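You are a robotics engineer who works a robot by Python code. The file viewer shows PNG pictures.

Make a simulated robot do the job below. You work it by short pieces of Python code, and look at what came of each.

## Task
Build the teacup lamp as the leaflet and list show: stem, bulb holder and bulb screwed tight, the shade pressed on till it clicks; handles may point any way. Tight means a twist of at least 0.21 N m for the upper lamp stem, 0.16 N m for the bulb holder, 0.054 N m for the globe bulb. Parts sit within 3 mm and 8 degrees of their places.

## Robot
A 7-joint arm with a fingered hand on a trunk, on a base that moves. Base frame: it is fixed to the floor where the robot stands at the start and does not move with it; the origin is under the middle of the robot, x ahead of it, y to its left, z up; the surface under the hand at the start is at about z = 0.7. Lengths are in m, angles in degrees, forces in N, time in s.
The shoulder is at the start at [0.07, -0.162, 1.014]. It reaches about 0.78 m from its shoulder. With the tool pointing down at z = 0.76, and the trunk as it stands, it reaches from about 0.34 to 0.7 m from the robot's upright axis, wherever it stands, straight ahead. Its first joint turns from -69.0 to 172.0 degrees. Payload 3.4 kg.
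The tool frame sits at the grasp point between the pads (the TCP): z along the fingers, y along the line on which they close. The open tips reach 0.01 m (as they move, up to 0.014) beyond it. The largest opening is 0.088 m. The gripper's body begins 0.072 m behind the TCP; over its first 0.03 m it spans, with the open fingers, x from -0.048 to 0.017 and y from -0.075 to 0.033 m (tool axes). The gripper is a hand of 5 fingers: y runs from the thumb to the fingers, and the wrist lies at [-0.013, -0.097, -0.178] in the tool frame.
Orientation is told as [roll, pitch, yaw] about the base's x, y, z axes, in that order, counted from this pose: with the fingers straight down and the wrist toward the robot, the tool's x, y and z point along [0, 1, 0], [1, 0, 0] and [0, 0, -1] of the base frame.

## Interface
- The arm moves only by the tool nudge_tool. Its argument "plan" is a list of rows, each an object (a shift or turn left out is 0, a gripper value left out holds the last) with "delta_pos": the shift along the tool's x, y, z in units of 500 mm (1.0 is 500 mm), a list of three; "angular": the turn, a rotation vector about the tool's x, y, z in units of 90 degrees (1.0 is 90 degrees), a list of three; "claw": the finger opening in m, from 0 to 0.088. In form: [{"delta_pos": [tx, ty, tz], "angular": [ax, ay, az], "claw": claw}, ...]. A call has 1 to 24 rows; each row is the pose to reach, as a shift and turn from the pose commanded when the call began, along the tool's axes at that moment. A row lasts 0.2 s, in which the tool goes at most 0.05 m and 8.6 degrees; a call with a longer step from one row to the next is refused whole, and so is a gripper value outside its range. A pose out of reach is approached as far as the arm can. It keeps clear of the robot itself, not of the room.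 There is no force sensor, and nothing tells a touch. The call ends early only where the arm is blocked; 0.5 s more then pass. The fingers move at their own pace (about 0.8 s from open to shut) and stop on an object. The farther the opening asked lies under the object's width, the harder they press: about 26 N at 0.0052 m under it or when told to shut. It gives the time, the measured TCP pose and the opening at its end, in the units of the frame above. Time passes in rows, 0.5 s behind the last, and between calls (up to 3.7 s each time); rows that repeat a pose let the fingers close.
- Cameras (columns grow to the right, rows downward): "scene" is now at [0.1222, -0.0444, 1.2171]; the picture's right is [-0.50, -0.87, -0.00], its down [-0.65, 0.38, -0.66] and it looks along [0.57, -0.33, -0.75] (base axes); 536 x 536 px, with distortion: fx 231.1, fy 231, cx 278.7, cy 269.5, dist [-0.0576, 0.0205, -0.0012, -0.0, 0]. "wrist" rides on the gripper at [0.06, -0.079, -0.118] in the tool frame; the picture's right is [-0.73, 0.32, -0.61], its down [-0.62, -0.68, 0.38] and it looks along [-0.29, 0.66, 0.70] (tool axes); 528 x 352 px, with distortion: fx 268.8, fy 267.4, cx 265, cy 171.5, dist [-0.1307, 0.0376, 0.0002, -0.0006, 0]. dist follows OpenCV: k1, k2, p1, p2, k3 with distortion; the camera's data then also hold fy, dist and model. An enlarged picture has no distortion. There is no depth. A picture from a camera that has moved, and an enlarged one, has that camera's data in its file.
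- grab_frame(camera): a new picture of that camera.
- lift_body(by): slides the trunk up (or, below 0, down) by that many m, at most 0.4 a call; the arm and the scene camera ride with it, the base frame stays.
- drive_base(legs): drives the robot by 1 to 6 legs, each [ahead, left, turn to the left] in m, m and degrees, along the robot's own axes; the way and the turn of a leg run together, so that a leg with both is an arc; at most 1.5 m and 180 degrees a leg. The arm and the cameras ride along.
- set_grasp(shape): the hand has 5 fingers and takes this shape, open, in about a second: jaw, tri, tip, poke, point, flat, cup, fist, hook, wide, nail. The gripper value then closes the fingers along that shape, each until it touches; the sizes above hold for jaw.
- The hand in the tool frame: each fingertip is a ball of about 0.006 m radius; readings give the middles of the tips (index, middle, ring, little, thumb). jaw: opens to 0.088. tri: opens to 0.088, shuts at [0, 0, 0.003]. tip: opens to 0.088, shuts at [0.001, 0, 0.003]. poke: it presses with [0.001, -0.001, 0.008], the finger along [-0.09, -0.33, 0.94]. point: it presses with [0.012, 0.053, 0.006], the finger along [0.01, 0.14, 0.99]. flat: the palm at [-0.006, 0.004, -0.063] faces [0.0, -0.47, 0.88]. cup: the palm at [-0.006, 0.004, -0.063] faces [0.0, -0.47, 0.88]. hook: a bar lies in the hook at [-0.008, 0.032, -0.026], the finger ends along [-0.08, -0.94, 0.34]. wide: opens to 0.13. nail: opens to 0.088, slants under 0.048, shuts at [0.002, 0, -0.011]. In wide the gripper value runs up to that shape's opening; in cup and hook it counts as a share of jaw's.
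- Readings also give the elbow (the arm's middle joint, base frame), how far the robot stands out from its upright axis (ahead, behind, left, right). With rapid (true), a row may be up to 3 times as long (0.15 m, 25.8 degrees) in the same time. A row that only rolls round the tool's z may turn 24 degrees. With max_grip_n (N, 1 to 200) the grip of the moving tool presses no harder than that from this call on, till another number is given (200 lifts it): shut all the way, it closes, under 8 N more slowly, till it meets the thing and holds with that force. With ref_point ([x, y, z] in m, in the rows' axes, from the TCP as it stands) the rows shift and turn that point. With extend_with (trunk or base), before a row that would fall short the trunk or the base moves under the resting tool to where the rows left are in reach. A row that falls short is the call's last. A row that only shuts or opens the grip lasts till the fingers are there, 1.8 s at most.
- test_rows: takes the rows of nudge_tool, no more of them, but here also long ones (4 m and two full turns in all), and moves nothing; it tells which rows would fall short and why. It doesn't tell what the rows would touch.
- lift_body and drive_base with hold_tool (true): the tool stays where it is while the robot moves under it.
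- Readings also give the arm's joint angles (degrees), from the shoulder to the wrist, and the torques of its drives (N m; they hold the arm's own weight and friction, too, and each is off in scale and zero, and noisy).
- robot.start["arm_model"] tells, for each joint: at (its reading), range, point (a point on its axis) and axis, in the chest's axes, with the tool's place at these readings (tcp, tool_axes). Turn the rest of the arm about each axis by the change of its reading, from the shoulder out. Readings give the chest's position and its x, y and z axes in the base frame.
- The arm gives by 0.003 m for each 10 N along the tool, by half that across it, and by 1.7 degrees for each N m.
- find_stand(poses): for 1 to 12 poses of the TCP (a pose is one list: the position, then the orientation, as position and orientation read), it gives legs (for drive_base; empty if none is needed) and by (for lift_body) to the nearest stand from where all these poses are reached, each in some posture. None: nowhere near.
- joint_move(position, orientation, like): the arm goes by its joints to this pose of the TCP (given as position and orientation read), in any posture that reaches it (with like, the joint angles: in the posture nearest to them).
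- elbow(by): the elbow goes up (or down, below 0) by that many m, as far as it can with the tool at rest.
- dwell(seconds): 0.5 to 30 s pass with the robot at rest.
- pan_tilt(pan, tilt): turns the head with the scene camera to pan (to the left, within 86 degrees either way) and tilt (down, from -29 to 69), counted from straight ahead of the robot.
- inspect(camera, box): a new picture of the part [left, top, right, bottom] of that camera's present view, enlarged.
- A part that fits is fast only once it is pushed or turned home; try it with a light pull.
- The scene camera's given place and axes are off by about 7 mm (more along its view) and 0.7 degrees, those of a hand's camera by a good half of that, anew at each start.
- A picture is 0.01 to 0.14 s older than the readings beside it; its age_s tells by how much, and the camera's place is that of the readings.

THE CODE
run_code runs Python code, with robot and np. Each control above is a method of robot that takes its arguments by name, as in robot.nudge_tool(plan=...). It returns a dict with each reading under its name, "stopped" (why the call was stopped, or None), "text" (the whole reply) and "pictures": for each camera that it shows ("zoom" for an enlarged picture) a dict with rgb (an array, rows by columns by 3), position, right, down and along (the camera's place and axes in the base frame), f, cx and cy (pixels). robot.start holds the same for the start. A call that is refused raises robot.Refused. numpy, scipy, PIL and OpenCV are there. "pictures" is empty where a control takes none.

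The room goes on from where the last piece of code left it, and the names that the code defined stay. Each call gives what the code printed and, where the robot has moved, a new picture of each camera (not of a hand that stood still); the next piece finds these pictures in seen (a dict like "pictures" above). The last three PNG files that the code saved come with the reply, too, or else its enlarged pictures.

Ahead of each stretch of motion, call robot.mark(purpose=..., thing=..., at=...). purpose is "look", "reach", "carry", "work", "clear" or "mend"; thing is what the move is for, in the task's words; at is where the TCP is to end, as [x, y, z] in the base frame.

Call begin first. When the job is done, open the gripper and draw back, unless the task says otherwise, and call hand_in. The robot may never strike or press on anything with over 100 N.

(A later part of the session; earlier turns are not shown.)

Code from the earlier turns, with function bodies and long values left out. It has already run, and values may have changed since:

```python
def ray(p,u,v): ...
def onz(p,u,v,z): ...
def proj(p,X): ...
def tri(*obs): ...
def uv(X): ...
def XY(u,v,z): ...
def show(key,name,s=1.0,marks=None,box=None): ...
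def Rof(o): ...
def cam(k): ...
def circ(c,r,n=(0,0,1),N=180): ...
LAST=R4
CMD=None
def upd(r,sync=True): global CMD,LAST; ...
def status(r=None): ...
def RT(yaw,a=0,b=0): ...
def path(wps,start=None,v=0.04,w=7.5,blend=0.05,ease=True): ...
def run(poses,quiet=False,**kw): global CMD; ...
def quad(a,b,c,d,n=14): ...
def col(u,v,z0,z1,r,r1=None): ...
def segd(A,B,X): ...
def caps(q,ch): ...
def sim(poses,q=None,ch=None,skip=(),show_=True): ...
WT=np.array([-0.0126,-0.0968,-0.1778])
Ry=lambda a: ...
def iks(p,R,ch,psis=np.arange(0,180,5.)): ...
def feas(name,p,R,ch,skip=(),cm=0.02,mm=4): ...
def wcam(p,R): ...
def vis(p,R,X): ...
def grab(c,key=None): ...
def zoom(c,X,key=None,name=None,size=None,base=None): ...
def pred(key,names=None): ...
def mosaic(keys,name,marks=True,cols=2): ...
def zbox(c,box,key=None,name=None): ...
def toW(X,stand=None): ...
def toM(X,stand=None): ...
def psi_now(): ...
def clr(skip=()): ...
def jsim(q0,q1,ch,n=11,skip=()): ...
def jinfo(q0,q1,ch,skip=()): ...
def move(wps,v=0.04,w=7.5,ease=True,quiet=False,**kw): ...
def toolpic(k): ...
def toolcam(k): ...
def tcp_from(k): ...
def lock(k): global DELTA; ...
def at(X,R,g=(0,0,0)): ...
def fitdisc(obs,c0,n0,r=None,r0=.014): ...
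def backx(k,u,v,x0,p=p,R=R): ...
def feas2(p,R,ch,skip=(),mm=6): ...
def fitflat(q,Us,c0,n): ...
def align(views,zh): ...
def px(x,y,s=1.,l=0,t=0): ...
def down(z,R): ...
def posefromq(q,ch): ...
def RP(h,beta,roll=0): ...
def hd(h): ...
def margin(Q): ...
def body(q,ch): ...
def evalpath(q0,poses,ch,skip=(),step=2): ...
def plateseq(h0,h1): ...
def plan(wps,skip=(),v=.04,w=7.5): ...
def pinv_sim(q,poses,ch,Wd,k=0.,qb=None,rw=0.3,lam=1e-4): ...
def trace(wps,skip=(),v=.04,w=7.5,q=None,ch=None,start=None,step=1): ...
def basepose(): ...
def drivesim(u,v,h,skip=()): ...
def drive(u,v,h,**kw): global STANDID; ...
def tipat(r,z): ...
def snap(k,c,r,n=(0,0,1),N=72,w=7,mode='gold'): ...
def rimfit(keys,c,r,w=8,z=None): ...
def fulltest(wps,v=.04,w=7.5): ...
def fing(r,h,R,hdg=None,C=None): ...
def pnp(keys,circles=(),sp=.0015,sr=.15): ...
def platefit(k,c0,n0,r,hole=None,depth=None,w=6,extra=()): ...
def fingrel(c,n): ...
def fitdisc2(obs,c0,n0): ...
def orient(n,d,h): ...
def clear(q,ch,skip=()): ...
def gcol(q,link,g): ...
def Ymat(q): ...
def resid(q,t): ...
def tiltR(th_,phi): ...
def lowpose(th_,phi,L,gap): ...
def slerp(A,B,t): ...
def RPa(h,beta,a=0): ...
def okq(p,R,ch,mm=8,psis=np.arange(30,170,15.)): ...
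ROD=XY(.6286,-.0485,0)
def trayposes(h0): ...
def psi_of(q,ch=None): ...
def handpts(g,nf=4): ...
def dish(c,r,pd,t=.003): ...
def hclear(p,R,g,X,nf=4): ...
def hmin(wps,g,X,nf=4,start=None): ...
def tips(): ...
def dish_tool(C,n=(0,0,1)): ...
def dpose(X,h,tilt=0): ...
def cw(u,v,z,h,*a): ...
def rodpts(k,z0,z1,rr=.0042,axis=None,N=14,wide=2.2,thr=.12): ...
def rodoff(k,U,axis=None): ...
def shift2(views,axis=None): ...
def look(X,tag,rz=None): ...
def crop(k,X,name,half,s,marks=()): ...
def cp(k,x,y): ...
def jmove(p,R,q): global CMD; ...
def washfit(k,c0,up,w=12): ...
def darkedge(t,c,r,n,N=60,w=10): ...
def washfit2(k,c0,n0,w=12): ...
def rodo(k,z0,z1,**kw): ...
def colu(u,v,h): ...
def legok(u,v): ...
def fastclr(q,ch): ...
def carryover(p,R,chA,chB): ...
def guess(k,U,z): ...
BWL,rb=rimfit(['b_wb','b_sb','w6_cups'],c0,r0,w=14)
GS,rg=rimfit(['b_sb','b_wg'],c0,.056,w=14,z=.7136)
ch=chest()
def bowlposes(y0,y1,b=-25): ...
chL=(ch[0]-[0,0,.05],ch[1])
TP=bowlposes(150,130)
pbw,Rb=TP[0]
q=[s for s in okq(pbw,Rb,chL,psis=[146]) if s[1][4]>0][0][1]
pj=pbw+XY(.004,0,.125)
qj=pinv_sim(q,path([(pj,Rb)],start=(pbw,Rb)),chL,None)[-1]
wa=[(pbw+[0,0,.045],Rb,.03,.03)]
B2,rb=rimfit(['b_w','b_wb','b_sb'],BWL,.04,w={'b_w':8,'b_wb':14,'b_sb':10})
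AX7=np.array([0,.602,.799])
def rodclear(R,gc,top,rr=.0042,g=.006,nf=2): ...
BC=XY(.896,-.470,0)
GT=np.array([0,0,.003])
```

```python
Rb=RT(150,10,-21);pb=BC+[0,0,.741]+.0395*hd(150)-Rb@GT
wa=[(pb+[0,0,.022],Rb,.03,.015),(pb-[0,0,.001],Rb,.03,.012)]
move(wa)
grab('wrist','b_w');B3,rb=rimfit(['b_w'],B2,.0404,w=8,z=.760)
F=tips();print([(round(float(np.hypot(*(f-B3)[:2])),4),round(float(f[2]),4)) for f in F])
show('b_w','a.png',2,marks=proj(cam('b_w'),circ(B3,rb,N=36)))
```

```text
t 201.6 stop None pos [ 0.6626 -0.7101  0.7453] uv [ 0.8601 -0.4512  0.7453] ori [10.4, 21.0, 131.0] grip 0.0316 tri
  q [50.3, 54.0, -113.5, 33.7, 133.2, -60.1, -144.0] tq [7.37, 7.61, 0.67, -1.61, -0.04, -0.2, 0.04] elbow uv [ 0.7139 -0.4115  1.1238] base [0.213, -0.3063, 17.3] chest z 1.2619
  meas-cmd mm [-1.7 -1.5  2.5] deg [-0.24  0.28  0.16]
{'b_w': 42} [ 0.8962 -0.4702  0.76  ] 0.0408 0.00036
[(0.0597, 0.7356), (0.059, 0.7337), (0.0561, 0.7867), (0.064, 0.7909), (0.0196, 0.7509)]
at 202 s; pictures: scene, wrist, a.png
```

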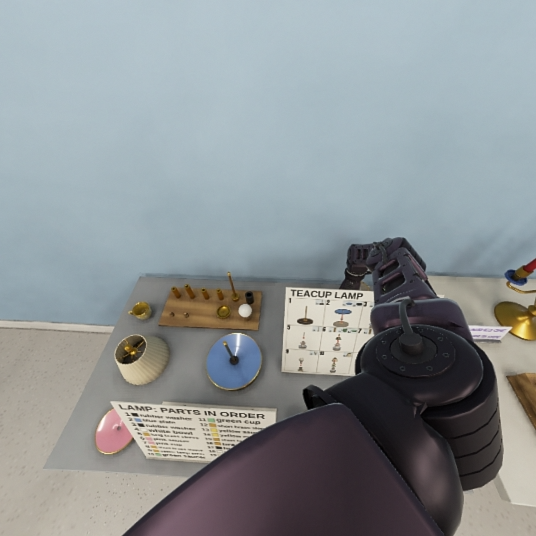

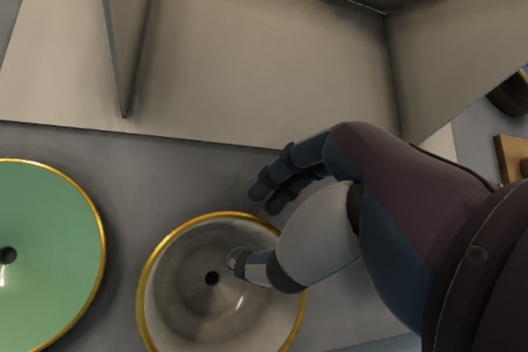

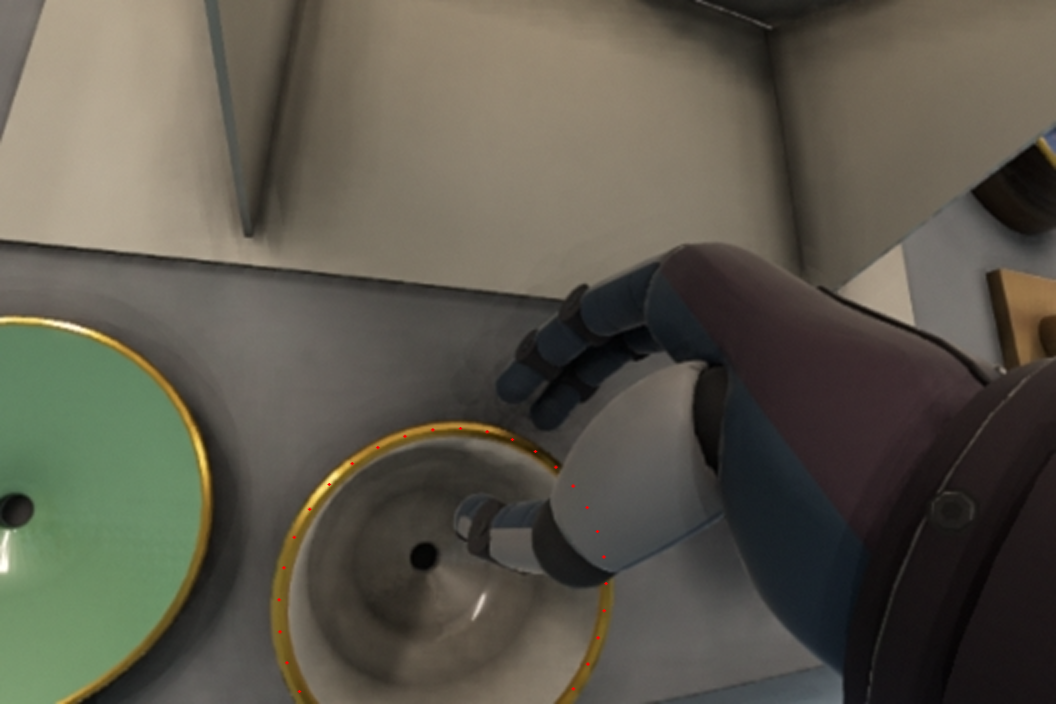

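```python
p1=CMD[0]-[0,0,.002]
run([(p1,Rb,0.0)],max_grip_n=7);print(np.array(LAST['fingertips'])[[0,1,4]])
grab('wrist','g_w');c0,n0=dish_tool(B3);cT,nT=platefit('g_w',c0,n0,.0406,w=10);print(c0,n0);fingrel(cT,nT)
show('g_w','a.png',2,marks=proj(toolcam('g_w'),circ(cT,.0406,nT,N=36)))
```

```text
t 202.2 stop None pos [ 0.664  -0.7102  0.7442] uv [ 0.8614 -0.4508  0.7442] ori [10.4, 21.0, 131.1] grip 0.0216 tri
  q [50.0, 53.7, -113.3, 33.1, 133.4, -60.2, -144.2] tq [7.6, 7.89, 0.85, -1.8, 0.01, -0.3, -0.02] elbow uv [ 0.7182 -0.4122  1.1196] base [0.213, -0.3063, 17.3] chest z 1.2619
  meas-cmd mm [-0.3 -1.6  3.4] deg [-0.24  0.28  0.26]
[[ 0.0071  0.015   0.0036]
 [-0.008   0.0149  0.0028]
 [-0.0004 -0.0169  0.0019]]
dish in tool [ 0.0004 -0.0438 -0.0016] [ 0.1648 -0.352  -0.9214] [63] rms 0.33
[-0.0002 -0.0428 -0.0005] [ 0.1685 -0.3584 -0.9182]
r 0.0542 above rim plane -0.0244
r 0.0535 above rim plane -0.0261
r 0.0240 above rim plane -0.0128
at 202 s; pictures: scene, wrist, a.png
```

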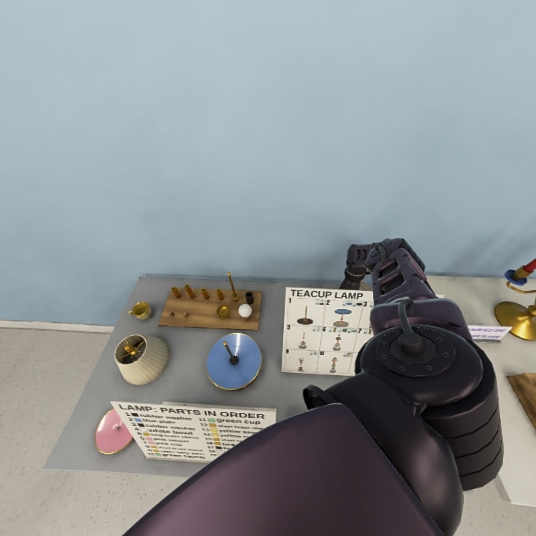

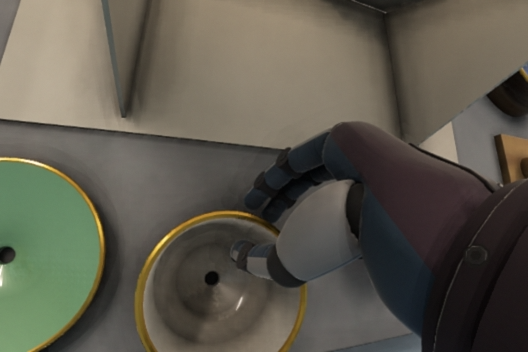

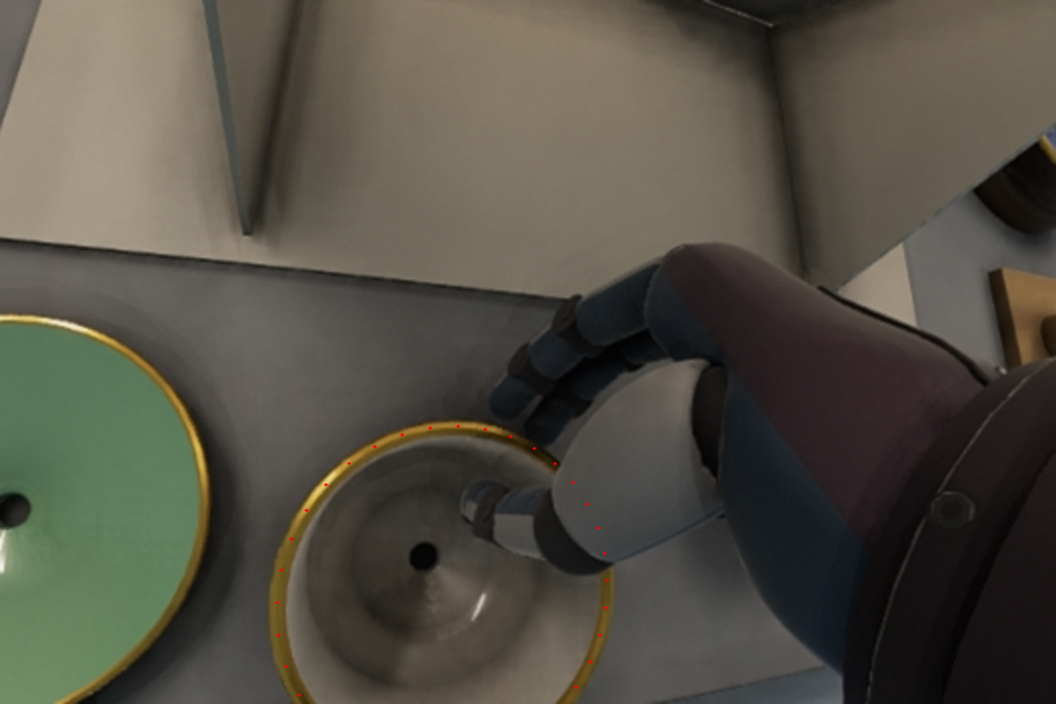

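```python
run([(p1,Rb,0.0)],max_grip_n=10);print(np.array(LAST['fingertips'])[[0,1,4]])
grab('wrist','g_w');cT,nT=platefit('g_w',cT,nT,.0406,w=10);fingrel(cT,nT)
Rm=Rof(LAST['orientation']);print('normal uv',uv(Rm@nT),'centre',uv(LAST['position']+Rm@cT))
show('g_w','a.png',2,marks=proj(toolcam('g_w'),circ(cT,.0406,nT,N=36)))
```

```text
t 203.9 stop None pos [ 0.6634 -0.71    0.7416] uv [ 0.8608 -0.4508  0.7416] ori [10.3, 20.9, 131.1] grip 0.0035 tri
  q [49.8, 53.5, -113.2, 32.5, 133.6, -60.5, -144.6] tq [7.62, 7.72, 1.09, -2.12, 0.0, -0.32, 0.0] elbow uv [ 0.7155 -0.4087  1.1185] base [0.213, -0.3063, 17.3] chest z 1.2619
  meas-cmd mm [-0.9 -1.4  0.8] deg [-0.11  0.28  0.29]
[[ 0.0088  0.0008  0.002 ]
 [-0.0072  0.0041  0.0025]
 [ 0.0001 -0.0083  0.0023]]
dish in tool [-0.0016 -0.0456 -0.0018] [ 0.1603 -0.3397 -0.9268] [63] rms 0.32
r 0.0443 above rim plane -0.0176
r 0.0452 above rim plane -0.0218
r 0.0339 above rim plane -0.0162
normal uv [-0.0118  0.0159  0.9998] centre [ 0.8983 -0.4699  0.7593]
at 204 s; pictures: scene, wrist, a.png
```

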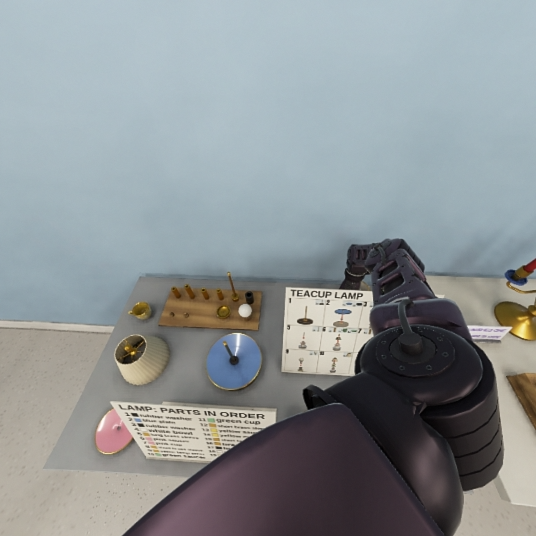

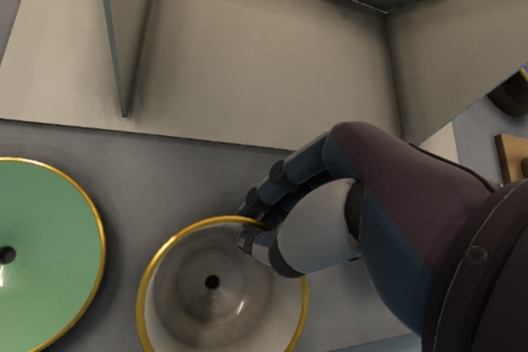

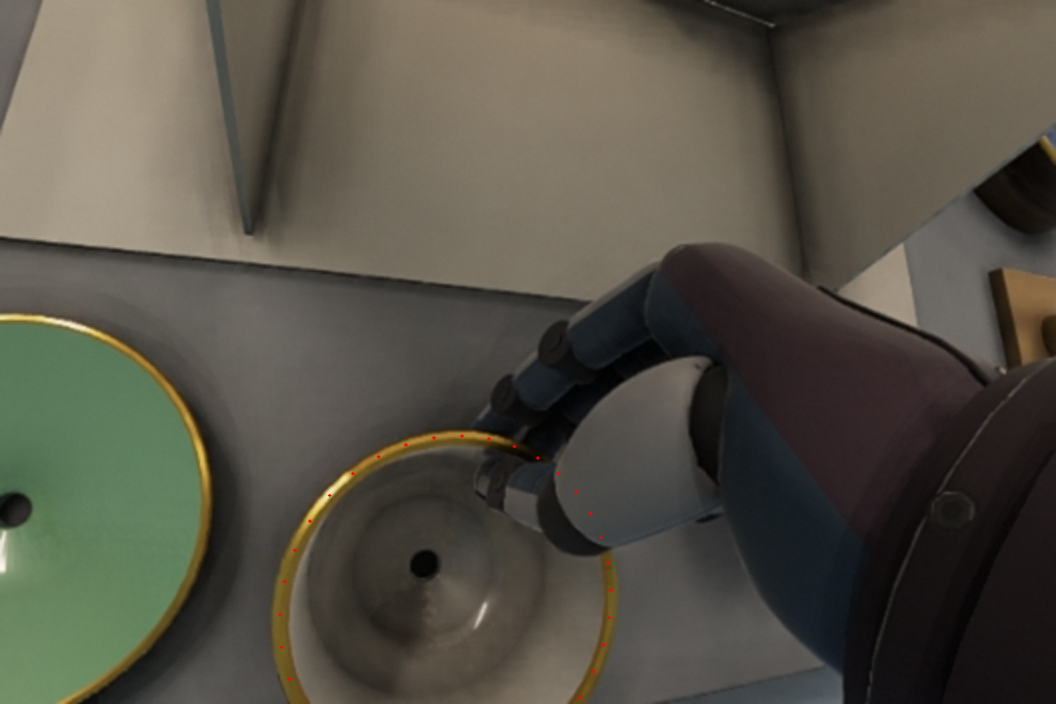

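```python
robot.mark(purpose='carry',thing='white bowl',at=[float(x) for x in ROD+[0,0,.786]+.041*hd(130)])
move([(p1+[0,0,.028],Rb,0.0,.01)],max_grip_n=12);print(np.array(LAST['fingertips'])[[0,1,4]])
grab('wrist','g_w');cT,nT=platefit('g_w',cT,nT,.0406,w=14);fingrel(cT,nT)
Rm=Rof(LAST['orientation']);print('normal uv',uv(Rm@nT),'centre',uv(LAST['position']+Rm@cT))
show('g_w','a.png',2,marks=proj(toolcam('g_w'),circ(cT,.0406,nT,N=36)))
```

```text
t 205.3 stop None pos [ 0.663  -0.7094  0.7698] uv [ 0.8602 -0.4504  0.7698] ori [10.4, 20.9, 131.1] grip 0.0016 tri
  q [56.4, 60.5, -115.2, 46.0, 127.6, -58.8, -137.7] tq [7.56, 6.58, 1.76, -2.11, 0.15, -0.42, -0.03] elbow uv [ 0.7207 -0.4332  1.1548] base [0.213, -0.3063, 17.3] chest z 1.2619
  meas-cmd mm [-1.3 -0.8  1. ] deg [-0.17  0.35  0.26]
[[ 0.0071  0.0016  0.0021]
 [-0.007   0.0037  0.0024]
 [ 0.0001 -0.0083  0.0023]]
dish in tool [-0.0056 -0.0453 -0.0022] [ 0.089  -0.337  -0.9373] [61] rms 0.52
r 0.0450 above rim plane -0.0187
r 0.0445 above rim plane -0.0210
r 0.0340 above rim plane -0.0162
normal uv [0.0232 0.0808 0.9965] centre [ 0.8995 -0.4659  0.7871]
at 205 s; pictures: scene, wrist, a.png
```

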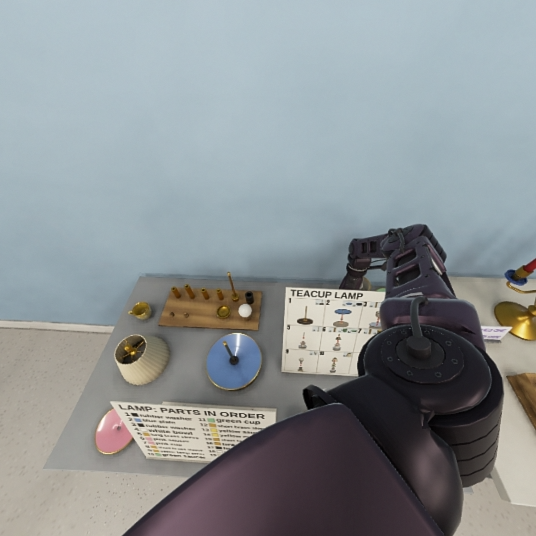

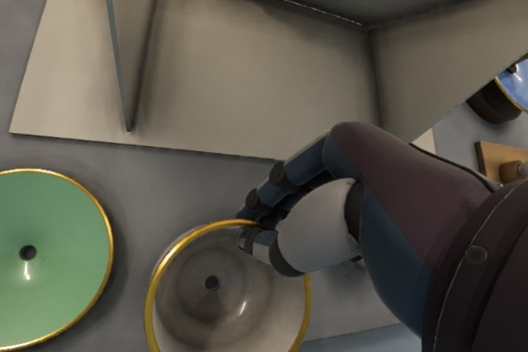

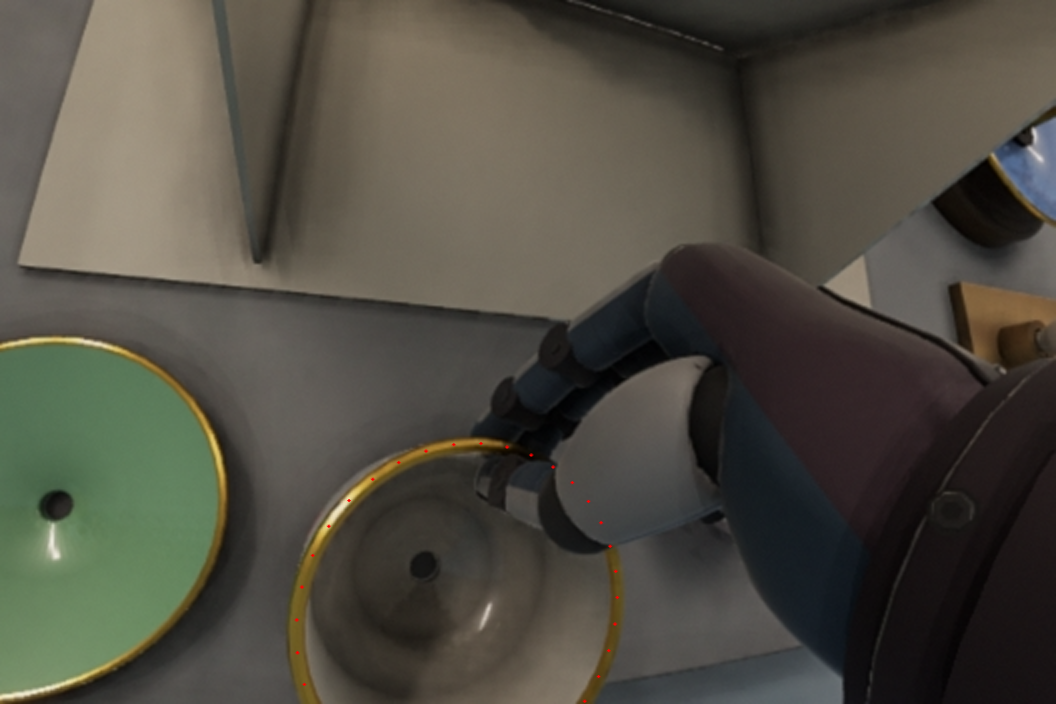

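```python
grab('wrist','g_w');cT,nT=platefit('g_w',cT,nT,.0406,w=8)
BH=.0605
def held_cyl(c,n,r,h): return np.vstack([circ(c,r,n,N=24),circ(c-h/2*n,r,n,N=24),circ(c-h*n,r*.6,n,N=16)])
HELD=held_cyl(cT,nT,.043,BH);hT=cT-BH*nT   # bottom centre
def bp(X,y,a=8,b=-21,*r): R=RT(y,a,b);return (X-R@hT,R)+r
wc=[bp(XY(.897,-.465,.80),150,8,-21,0.0,.025),bp(XY(.89,-.31,.87),143,7,-21,0.0),bp(XY(.86,-.15,.92),137,7,-21,0.0),bp(XY(.72,-.07,.93),130,7,-21,0.0),bp(ROD+[0,0,.912],130,7,-21,0.0,.025)]
Q=trace(wc+[bp(ROD+[0,0,.742],130,12,-23)],step=2,skip=('plate','lbase'));print(fulltest(wc+[bp(ROD+[0,0,.742],130,12,-23)]))
for a,b in ((5,-20),(8,-21),(12,-23)): print(a,b,rodclear(RT(130,a,b),hT,.1575))
```

```text
dish in tool [-0.0056 -0.0453 -0.0022] [ 0.0888 -0.3367 -0.9374] [61] rms 0.52
[ 0.86  -0.448  0.793] [  61.   65. -116.   53.  124.  -59. -135.] [(0.027, 'wall', 'fore'), (0.057, 'gsau', 'held')]
[ 0.858 -0.436  0.84 ] [  71.   73. -118.   67.  116.  -61. -126.] [(0.031, 'wall', 'fore'), (0.073, 'leaf', 'palm1')]
[ 0.856 -0.374  0.875] [  79.   72. -117.   77.  111.  -65. -110.] [(0.034, 'wall', 'fore'), (0.055, 'leaf', 'palm1')]
[ 0.853 -0.301  0.906] [  85.   68. -115.   83.  109.  -67.  -96.] [(0.037, 'wall', 'fore'), (0.049, 'leaf', 'palm1')]
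[ 0.843 -0.227  0.931] [  88.   60. -114.   86.  109.  -67.  -83.] [(0.047, 'leaf', 'palm1'), (0.047, 'wall', 'fore')]
[ 0.83  -0.152  0.954] [  90.   51. -113.   85.  111.  -68.  -72.] [(0.059, 'wall', 'fore'), (0.063, 'leaf', 'held')]
[ 0.784 -0.098  0.966] [  92.   45. -113.   92.  109.  -64.  -56.] [(0.052, 'leaf', 'held'), (0.106, 'wall', 'fore')]
[ 0.717 -0.057  0.971] [  93.   39. -114.  101.  104.  -59.  -36.] [(0.073, 'leaf', 'held'), (0.097, 'lamp', 'held')]
[ 0.661 -0.033  0.967] [  94.   33. -115.  108.   99.  -55.  -22.] [(0.043, 'lamp', 'held'), (0.107, 'leaf', 'held')]
[ 0.615 -0.022  0.956] [  93.   28. -116.  112.   93.  -51.  -10.] [(0.014, 'lamp', 'held'), (0.124, 'list', 'palm1')]
[ 0.598 -0.017  0.902] [  86.   23. -119.  107.   88.  -48.   -8.] [(0.02, 'lamp', 'held'), (0.088, 'list', 'palm1')]
[ 0.6   -0.015  0.823] [  76.   18. -121.   93.   87.  -44.  -14.] [(0.02, 'lamp', 'held'), (0.088, 'list', 'cam')]
[ 0.6   -0.014  0.783] [  70.   16. -122.   84.   89.  -42.  -20.] [(0.01, 'lamp', 'wrist'), (0.086, 'list', 'cam')]
every row is in reach
5 -20 {'flange': -0.002, 'fingers': 0.018, 'palm': 0.015, 'cam': 0.032}
8 -21 {'flange': 0.004, 'fingers': 0.019, 'palm': 0.018, 'cam': 0.029}
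12 -23 {'flange': 0.015, 'fingers': 0.023, 'palm': 0.027, 'cam': 0.027}
at 205 s; pictures: scene, wrist
```

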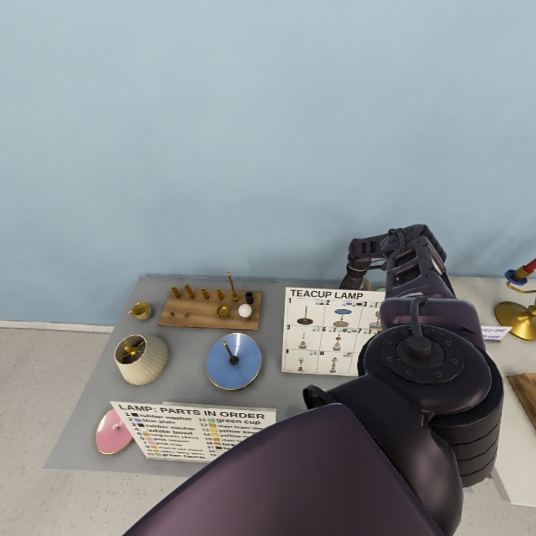

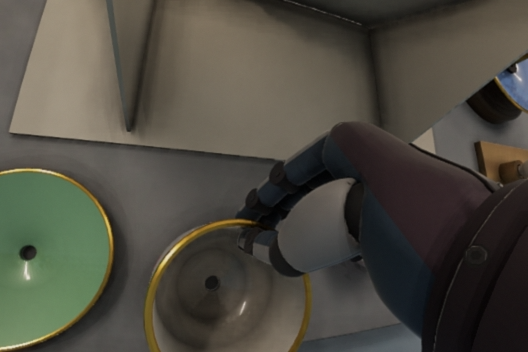

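```python
wc=[bp(XY(.889,-.465,.80),150,7,-21,0.0,.025),bp(XY(.884,-.31,.87),143,6,-21,0.0),bp(XY(.858,-.15,.92),137,6,-21,0.0),bp(XY(.72,-.07,.93),130,6,-21,0.0),bp(ROD+[0,0,.913],130,6,-21,0.0,.025)]
move(wc);print(np.array(LAST['fingertips'])[[0,1,4]])
look(ROD+[0,0,.92],'r',.80)
cT,nT=platefit('r_w',cT,nT,.0406,w=14);fingrel(cT,nT);hT=cT-BH*nT
Rm=Rof(LAST['orientation']);print('normal uv',uv(Rm@nT),'bottom',uv(LAST['position']+Rm@hT))
show('r_w','a.png',2,marks=proj(toolcam('r_w'),circ(cT,.0406,nT,N=36)));show('r_sz','b.png',1.5);show('r_wz','c.png',1.5)
```

```text
t 210.3 stop None pos [ 0.5569 -0.2166  0.9581] uv [ 0.5972 -0.0204  0.9581] ori [6.4, 20.8, 111.0] grip 0.0011 tri
  q [96.1, 24.9, -118.8, 115.2, 91.6, -48.2, -4.9] tq [10.93, 0.61, 4.51, 0.1, 0.28, 0.19, -0.05] elbow uv [ 0.7508 -0.2235  1.2746] base [0.213, -0.3063, 17.3] chest z 1.2583
  meas-cmd mm [-0.2 -1.5  2.4] deg [0.05 0.42 0.16]
[[ 0.0071  0.0016  0.0021]
 [-0.0085  0.0031  0.0025]
 [ 0.0001 -0.0083  0.0023]]
dish in tool [-0.0025 -0.0458 -0.0024] [ 0.0307 -0.3427 -0.939 ] [47] rms 0.53
r 0.0442 above rim plane -0.0202
r 0.0446 above rim plane -0.0215
r 0.0338 above rim plane -0.0172
normal uv [0.0487 0.0573 0.9972] bottom [ 0.6236 -0.0542  0.916 ]
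at 210 s; pictures: scene, wrist, a.png, b.png, c.png
```

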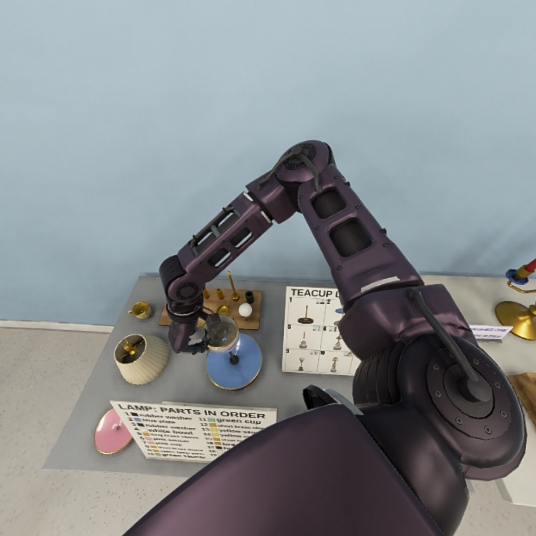

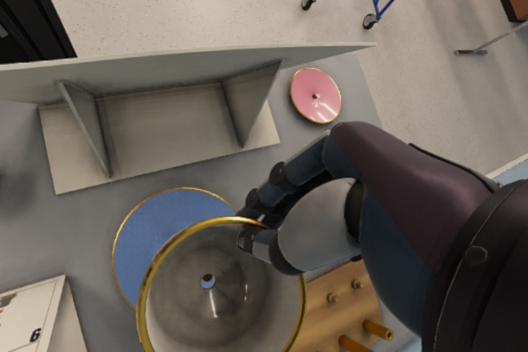

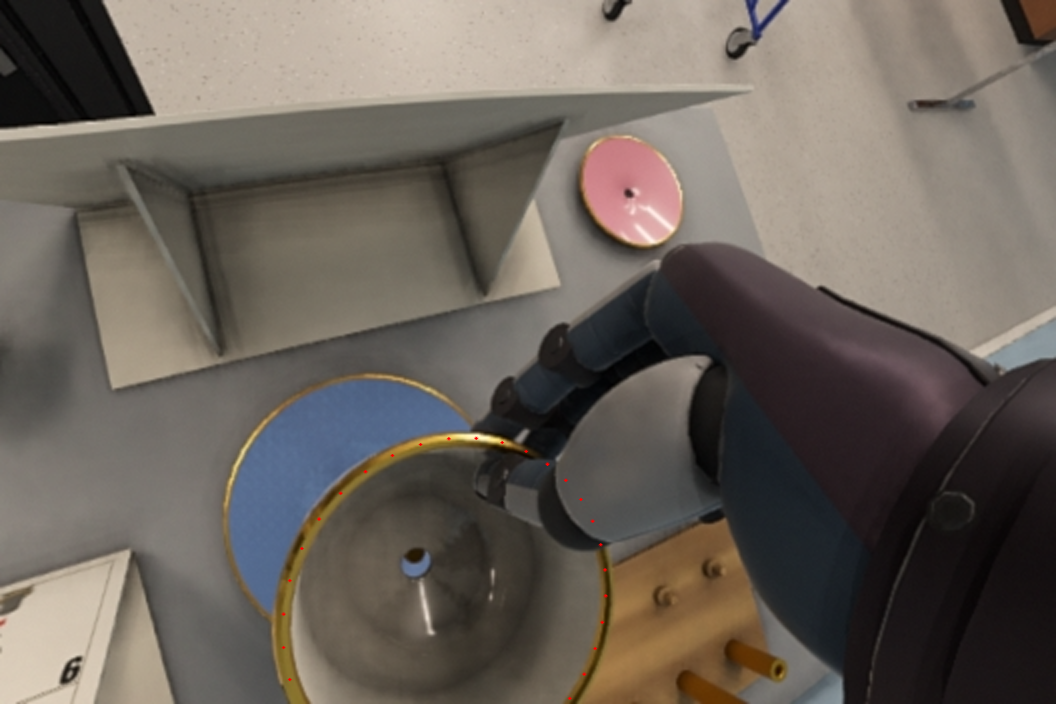

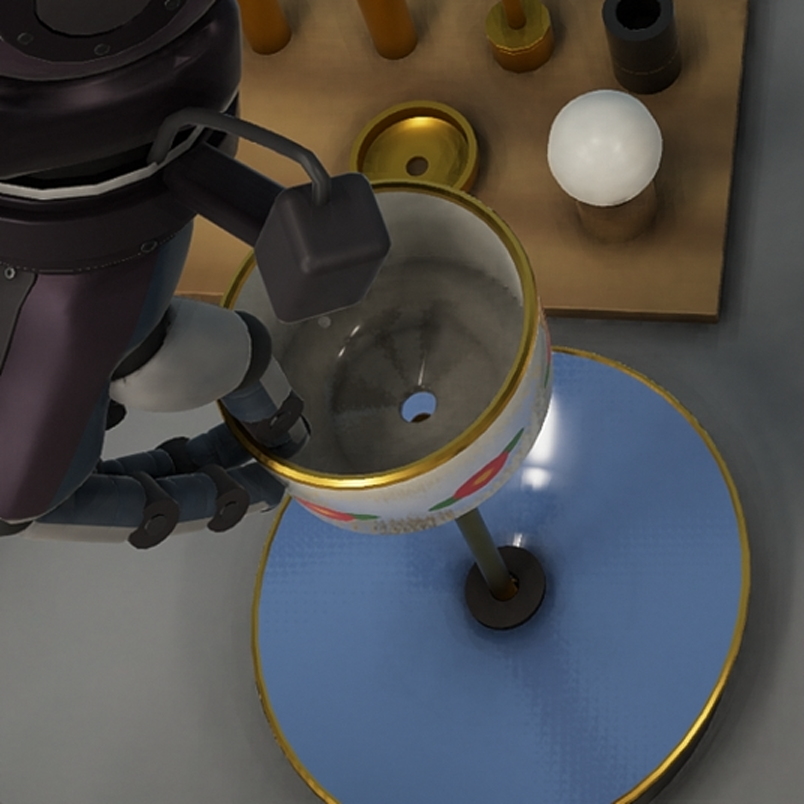

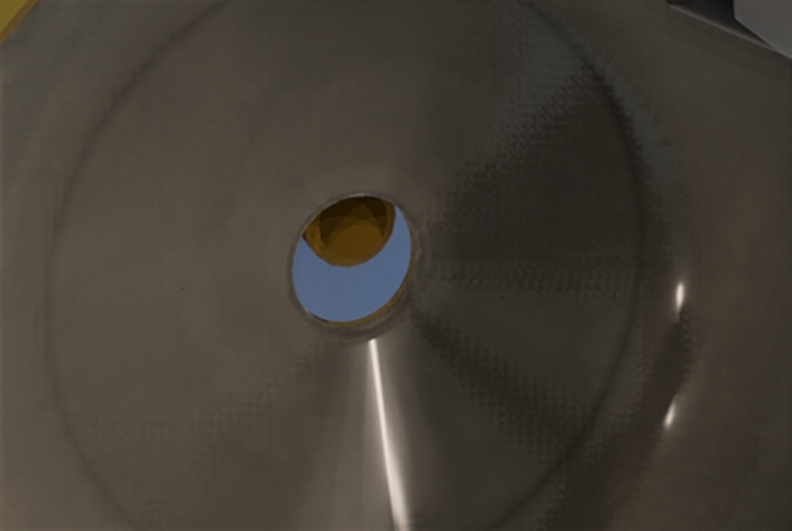

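```python
TIP=ROD+[0,0,.8994]
def holeoff(ks,us,kw,uw,tipw=None,tips=None,tip=None,rods=None):
    """3D offset of a hole from the rod's tip; tipw/tips: the tip's pixel in each view removes that view's bias"""
    tip=TIP if tip is None else tip;o=[]
    for k,u,t in ((ks,us,tips),(kw,uw,tipw)):
        q=cam(k);u=np.array(u,float)
        if t is not None: b=np.array(t)-proj(q,tip);print('  ',k,'tip bias px',b.round(1));u=u-b
        o.append((q,*u));print('  ',k,'ray uv',uv(ray(q,*u)[1]).round(2))
    X,e=tri(*o);print('   hole - tip uv mm',(uv(X-tip)*1000).round(2),e);return X-tip
os_=rodo('r_sz',.765,.80)
d=holeoff('r_sz',px(419,405,1.5),'r_wz',px(355,266,1.5),tipw=px(349,226,1.5))
crop('r_sz',TIP+[0,0,.012],'a.png',30,10,marks=[proj(cam('r_sz'),TIP),px(419,405,1.5)])
print('from rim fit: inner bottom',uv(LAST['position']+Rm@(cT-(BH-.004)*nT)-TIP)*1000)
```

```text
rod in r_sz [-0.34 -0.25 -0.28 -0.25 -0.28 -0.19 -0.16 -0.14]
   r_sz ray uv [ 0.34  0.23 -0.91]
   r_wz tip bias px [-8.5  9. ]
   r_wz ray uv [ 0.24  0.12 -0.96]
   hole - tip uv mm [-1.25 -2.79 19.  ] [0.0002, 0.0002]
r_sz crop (10, 245, 243)
from rim fit: inner bottom [-4.8162 -5.43   20.5943]
at 210 s; pictures: a.png
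```

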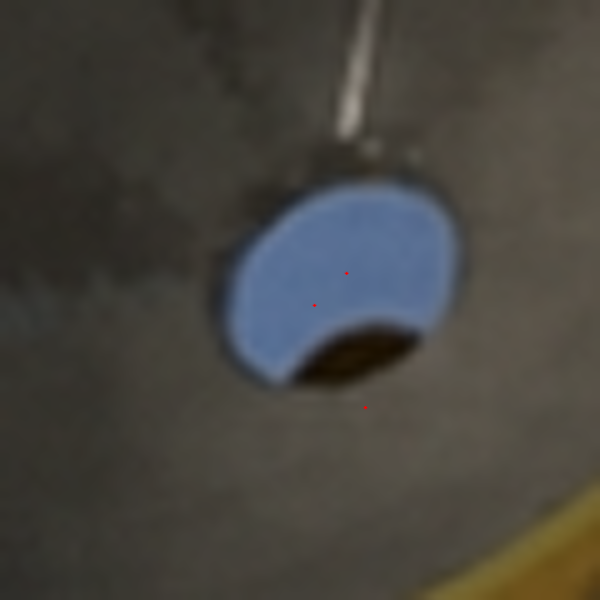

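```python
p1=CMD[0]+XY(.0016,.003,-.012)
move([(p1,CMD[1],0.0,.006)])
look(ROD+[0,0,.905],'r')
cT,nT=platefit('r_w',cT,nT,.0406,w=8);hT=cT-BH*nT
Rm=Rof(LAST['orientation']);print('normal uv',uv(Rm@nT),'bottom',uv(LAST['position']+Rm@hT))
crop('r_sz',TIP,'a.png',30,10);crop('r_wz',TIP,'b.png',80,4)
```

```text
t 211.7 stop None pos [ 0.5597 -0.2143  0.9462] uv [ 0.5991 -0.0173  0.9462] ori [6.4, 20.8, 111.1] grip 0.0011 tri
  q [94.8, 23.7, -120.1, 113.2, 90.9, -46.7, -5.6] tq [11.24, -0.28, 4.42, 0.17, 0.2, 0.21, -0.04] elbow uv [ 0.753  -0.2162  1.2688] base [0.213, -0.3063, 17.3] chest z 1.2588
  meas-cmd mm [ 0.1 -1.5  2.5] deg [0.05 0.42 0.26]
dish in tool [-0.0025 -0.0458 -0.002 ] [ 0.0349 -0.3558 -0.9339] [48] rms 0.49
normal uv [0.054  0.0437 0.9976] bottom [ 0.6252 -0.0503  0.9037]
r_sz crop (10, 245, 241)
r_wz crop (4, 183, 83)
at 212 s; pictures: scene, wrist, a.png, b.png
```

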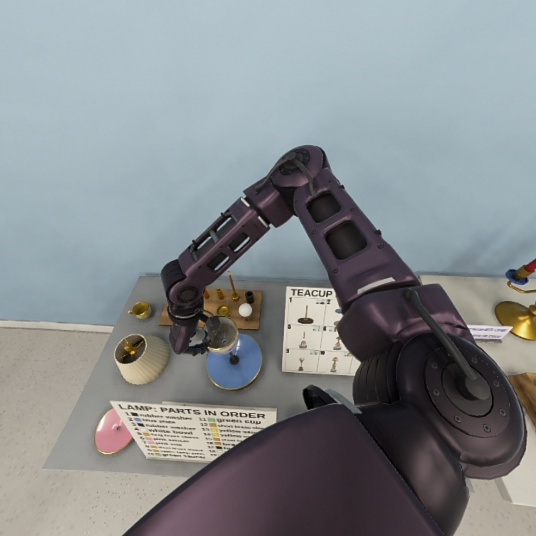

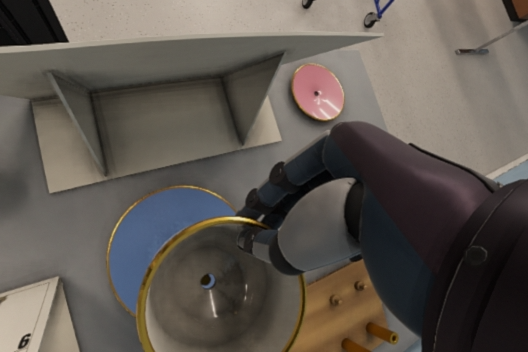

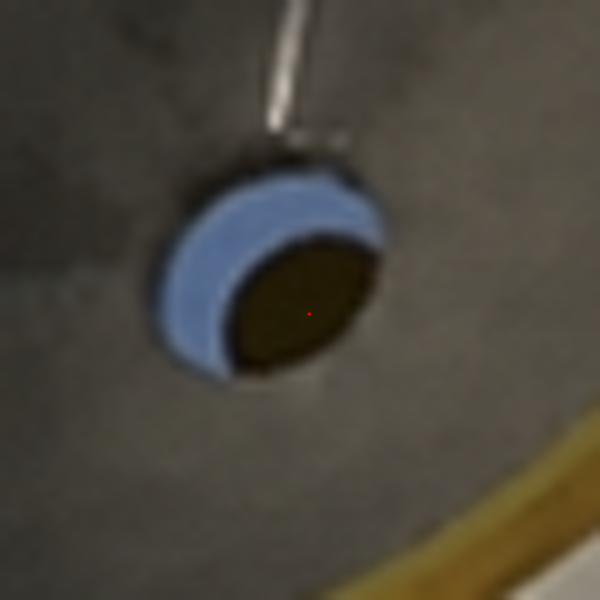

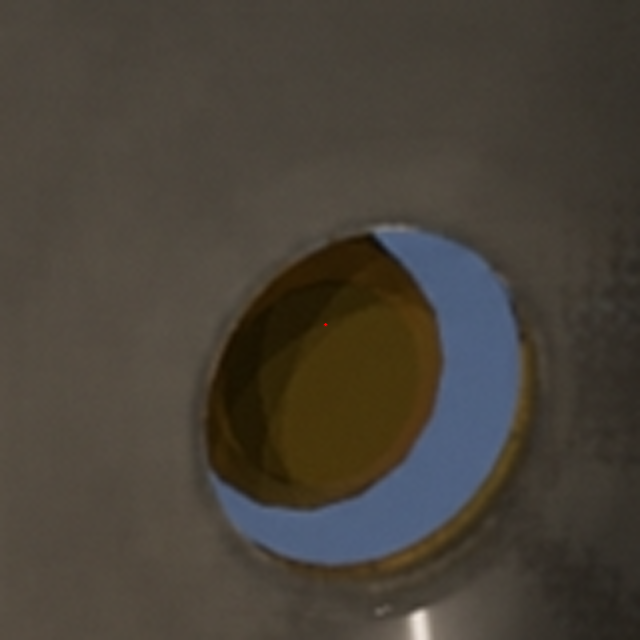

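```python
def off1(k,uh,ut,dz,tip=None):
    tip=TIP if tip is None else tip;q=cam(k);d=onz(q,*uh,tip[2]+dz)-onz(q,*ut,tip[2]);print('  ',k,'hole - tip uv mm',(uv(d)*1000).round(2));return d*[1,1,0]
d1=off1('r_wz',cp('r_wz',365,395),cp('r_wz',322,381),.0055)
d2=off1('r_sz',cp('r_sz',272,273),cp('r_sz',315,312),.0055)
```

```text
r_wz hole - tip uv mm [-0.47  0.51  5.5 ]
   r_sz hole - tip uv mm [-0.36  0.8   5.5 ]
at 212 s; pictures: none, as the robot has not moved
```

```python
hT=Rm.T@(TIP+XY(-.0004,.0006,.0035)-LAST['position'])   # hole (bottom face) in the tool, as seen
for a,b in ((6,-21),(8,-23),(8,-25),(10,-23)): print(a,b,rodclear(RT(130,a,b),hT,.1575),np.degrees(np.arccos((RT(130,a,b)@nT)[2])).round(1))
hw=CMD[0]+CMD[1]@hT+XY(.0004,-.0006,0);R0_=CMD[1];R1_=RT(130,8,-23.5)
move([(hw+[0,0,-.018]-R0_@hT,R0_,0.0,.005)],quiet=True)
grab('wrist','r_w');cT,nT=platefit('r_w',cT,nT,.0406,w=8)
Rm=Rof(LAST['orientation']);zb=(LAST['position']+Rm@(cT-BH*nT))[2];print('bottom z',zb)
assert zb<.889
move([(hw+[0,0,-.085]-R1_@hT,R1_,0.0,.016)])
look(ROD+[0,0,.85],'r');cT,nT=platefit('r_w',cT,nT,.0406,w=10)
Rm=Rof(LAST['orientation']);print('normal uv',uv(Rm@nT),'bottom',uv(LAST['position']+Rm@(cT-BH*nT)),'hT',uv(LAST['position']+Rm@hT))
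show('r_sz','a.png',1.5);show('r_w','b.png',2,marks=proj(toolcam('r_w'),circ(cT,.0406,nT,N=36)))
```

```text
6 -21 {'flange': 0.002, 'fingers': 0.018, 'palm': 0.017, 'cam': 0.03} 3.6
8 -23 {'flange': 0.01, 'fingers': 0.022, 'palm': 0.023, 'cam': 0.03} 5.8
8 -25 {'flange': 0.014, 'fingers': 0.025, 'palm': 0.028, 'cam': 0.032} 6.8
10 -23 {'flange': 0.013, 'fingers': 0.022, 'palm': 0.025, 'cam': 0.028} 7.6
dish in tool [-0.002  -0.0456 -0.0016] [ 0.021  -0.4143 -0.9099] [50] rms 0.52
bottom z 0.8832449978704904
t 215.7 stop None pos [ 0.5595 -0.2112  0.8587] uv [ 0.5979 -0.0144  0.8587] ori [8.3, 23.1, 110.9] grip 0.0011 tri
  q [83.2, 18.3, -124.4, 100.9, 85.7, -42.9, -7.4] tq [11.56, 0.39, 4.04, 1.03, 0.12, 0.2, 0.05] elbow uv [ 0.7408 -0.1957  1.2091] base [0.213, -0.3063, 17.3] chest z 1.2607
  meas-cmd mm [-1.5 -0.1  1.8] deg [0.28 0.4  0.08]
dish in tool [-0.0024 -0.0456 -0.0018] [ 0.051  -0.3555 -0.9333] [54] rms 0.67
normal uv [0.0397 0.0836 0.9957] bottom [ 0.6242 -0.0494  0.8177] hT [ 0.6266 -0.0476  0.8171]
at 216 s; pictures: scene, wrist, a.png, b.png
```

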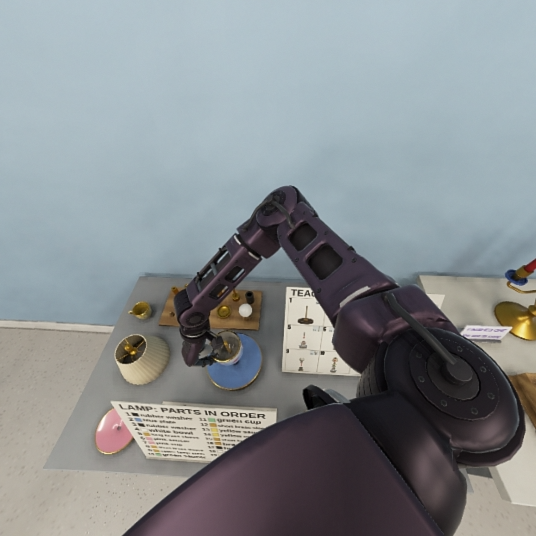

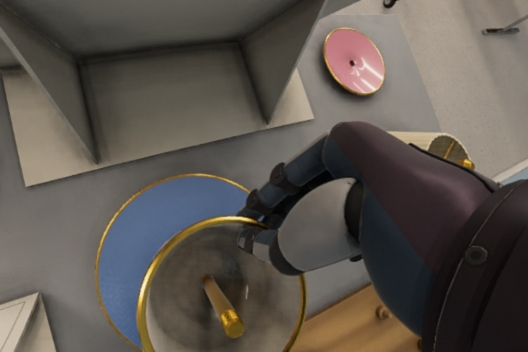

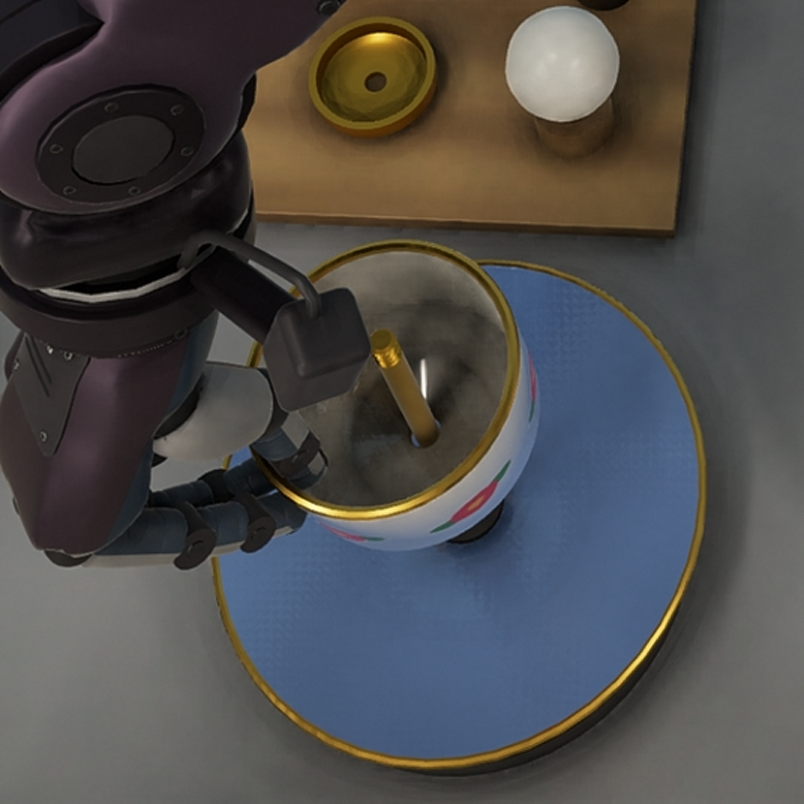

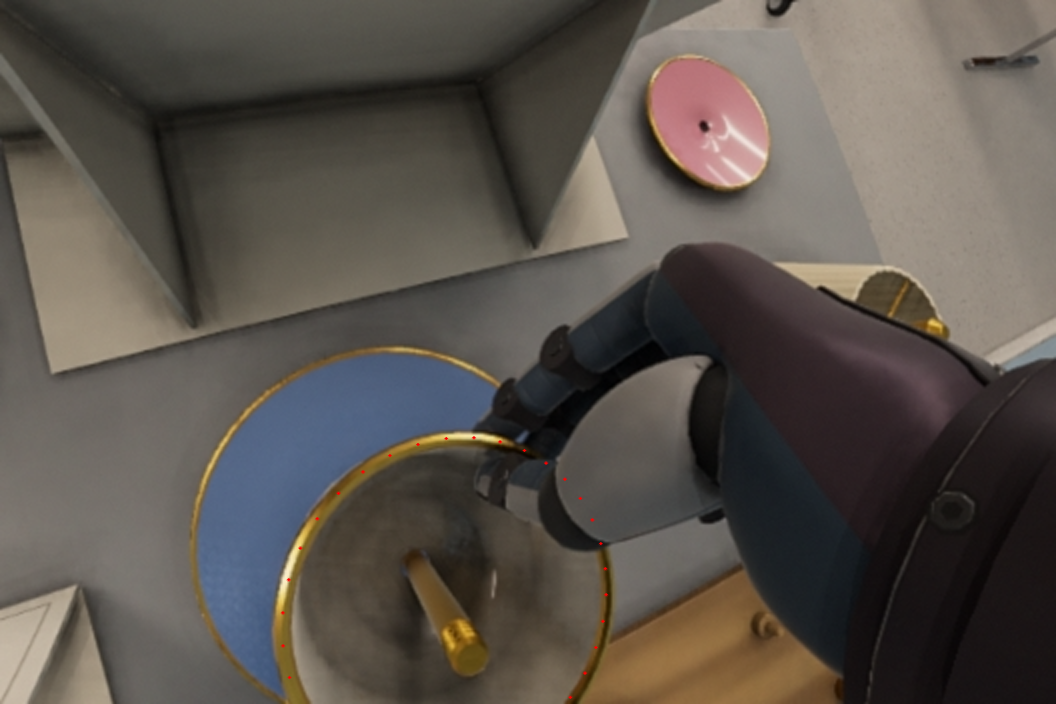

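```python
p1=CMD[0]+XY(.001,-.0005,-.0735)
move([(p1+[0,0,.012],R1_,0.0,.018),(p1,R1_,0.0,.006)])
grab('wrist','r_w');cT,nT=platefit('r_w',cT,nT,.0406,w=10)
Rm=Rof(LAST['orientation']);zb=(LAST['position']+Rm@(cT-BH*nT))[2];print('normal uv',uv(Rm@nT),'bottom',zb,resid(np.array(LAST['joint angles']),LAST['joint torques']))
assert zb<.749
robot.mark(purpose='clear',thing='white bowl',at=[float(x) for x in p1+[0,0,.06]])
run([(p1,R1_,.026)]);HELD=None
look(ROD+[0,0,.79],'r')
c_,r_=rimfit(['r_sz','r_w'],ROD+[0,0,.8025],.0406,w=10)
show('r_sz','a.png',1.5,marks=proj(cam('r_sz'),circ(ROD+[0,0,.8025],.0406,N=36)));show('r_w','b.png',2,marks=proj(cam('r_w'),circ(ROD+[0,0,.8025],.0406,N=36)))
```

```text
t 217.5 stop None pos [ 0.5596 -0.2124  0.7853] uv [ 0.5984 -0.0155  0.7853] ori [8.4, 23.1, 110.9] grip 0.0012 tri
  q [71.2, 15.9, -123.3, 88.1, 82.1, -40.7, -13.8] tq [11.9, -0.15, 3.79, 1.4, 0.1, 0.05, 0.04] elbow uv [ 0.719  -0.191   1.1521] base [0.213, -0.3063, 17.3] chest z 1.2629
  meas-cmd mm [-2.1 -0.5  1.9] deg [0.24 0.49 0.04]
dish in tool [-0.0057 -0.0455 -0.0018] [ 0.0341 -0.3424 -0.9389] [61] rms 0.38
normal uv [0.0458 0.106  0.9933] bottom 0.743961274149909 [ 0.8734 -0.018   0.2778  0.4009 -0.0096 -0.0728  0.0506]
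t 219.0 stop None pos [ 0.5596 -0.2126  0.7851] uv [ 0.5984 -0.0157  0.7851] ori [8.3, 23.2, 110.9] grip 0.0281 tri
  q [71.2, 15.9, -123.4, 88.1, 81.9, -40.7, -13.6] tq [10.84, -0.29, 3.43, 1.07, 0.16, 0.16, -0.02] elbow uv [ 0.719  -0.191   1.1521] base [0.213, -0.3063, 17.3] chest z 1.263
  meas-cmd mm [-2.1 -0.7  1.7] deg [0.18 0.36 0.08]
{'r_sz': 54, 'r_w': 35} [ 0.6277 -0.0482  0.8051] 0.04 0.00033
at 219 s; pictures: scene, wrist, a.png, b.png
```

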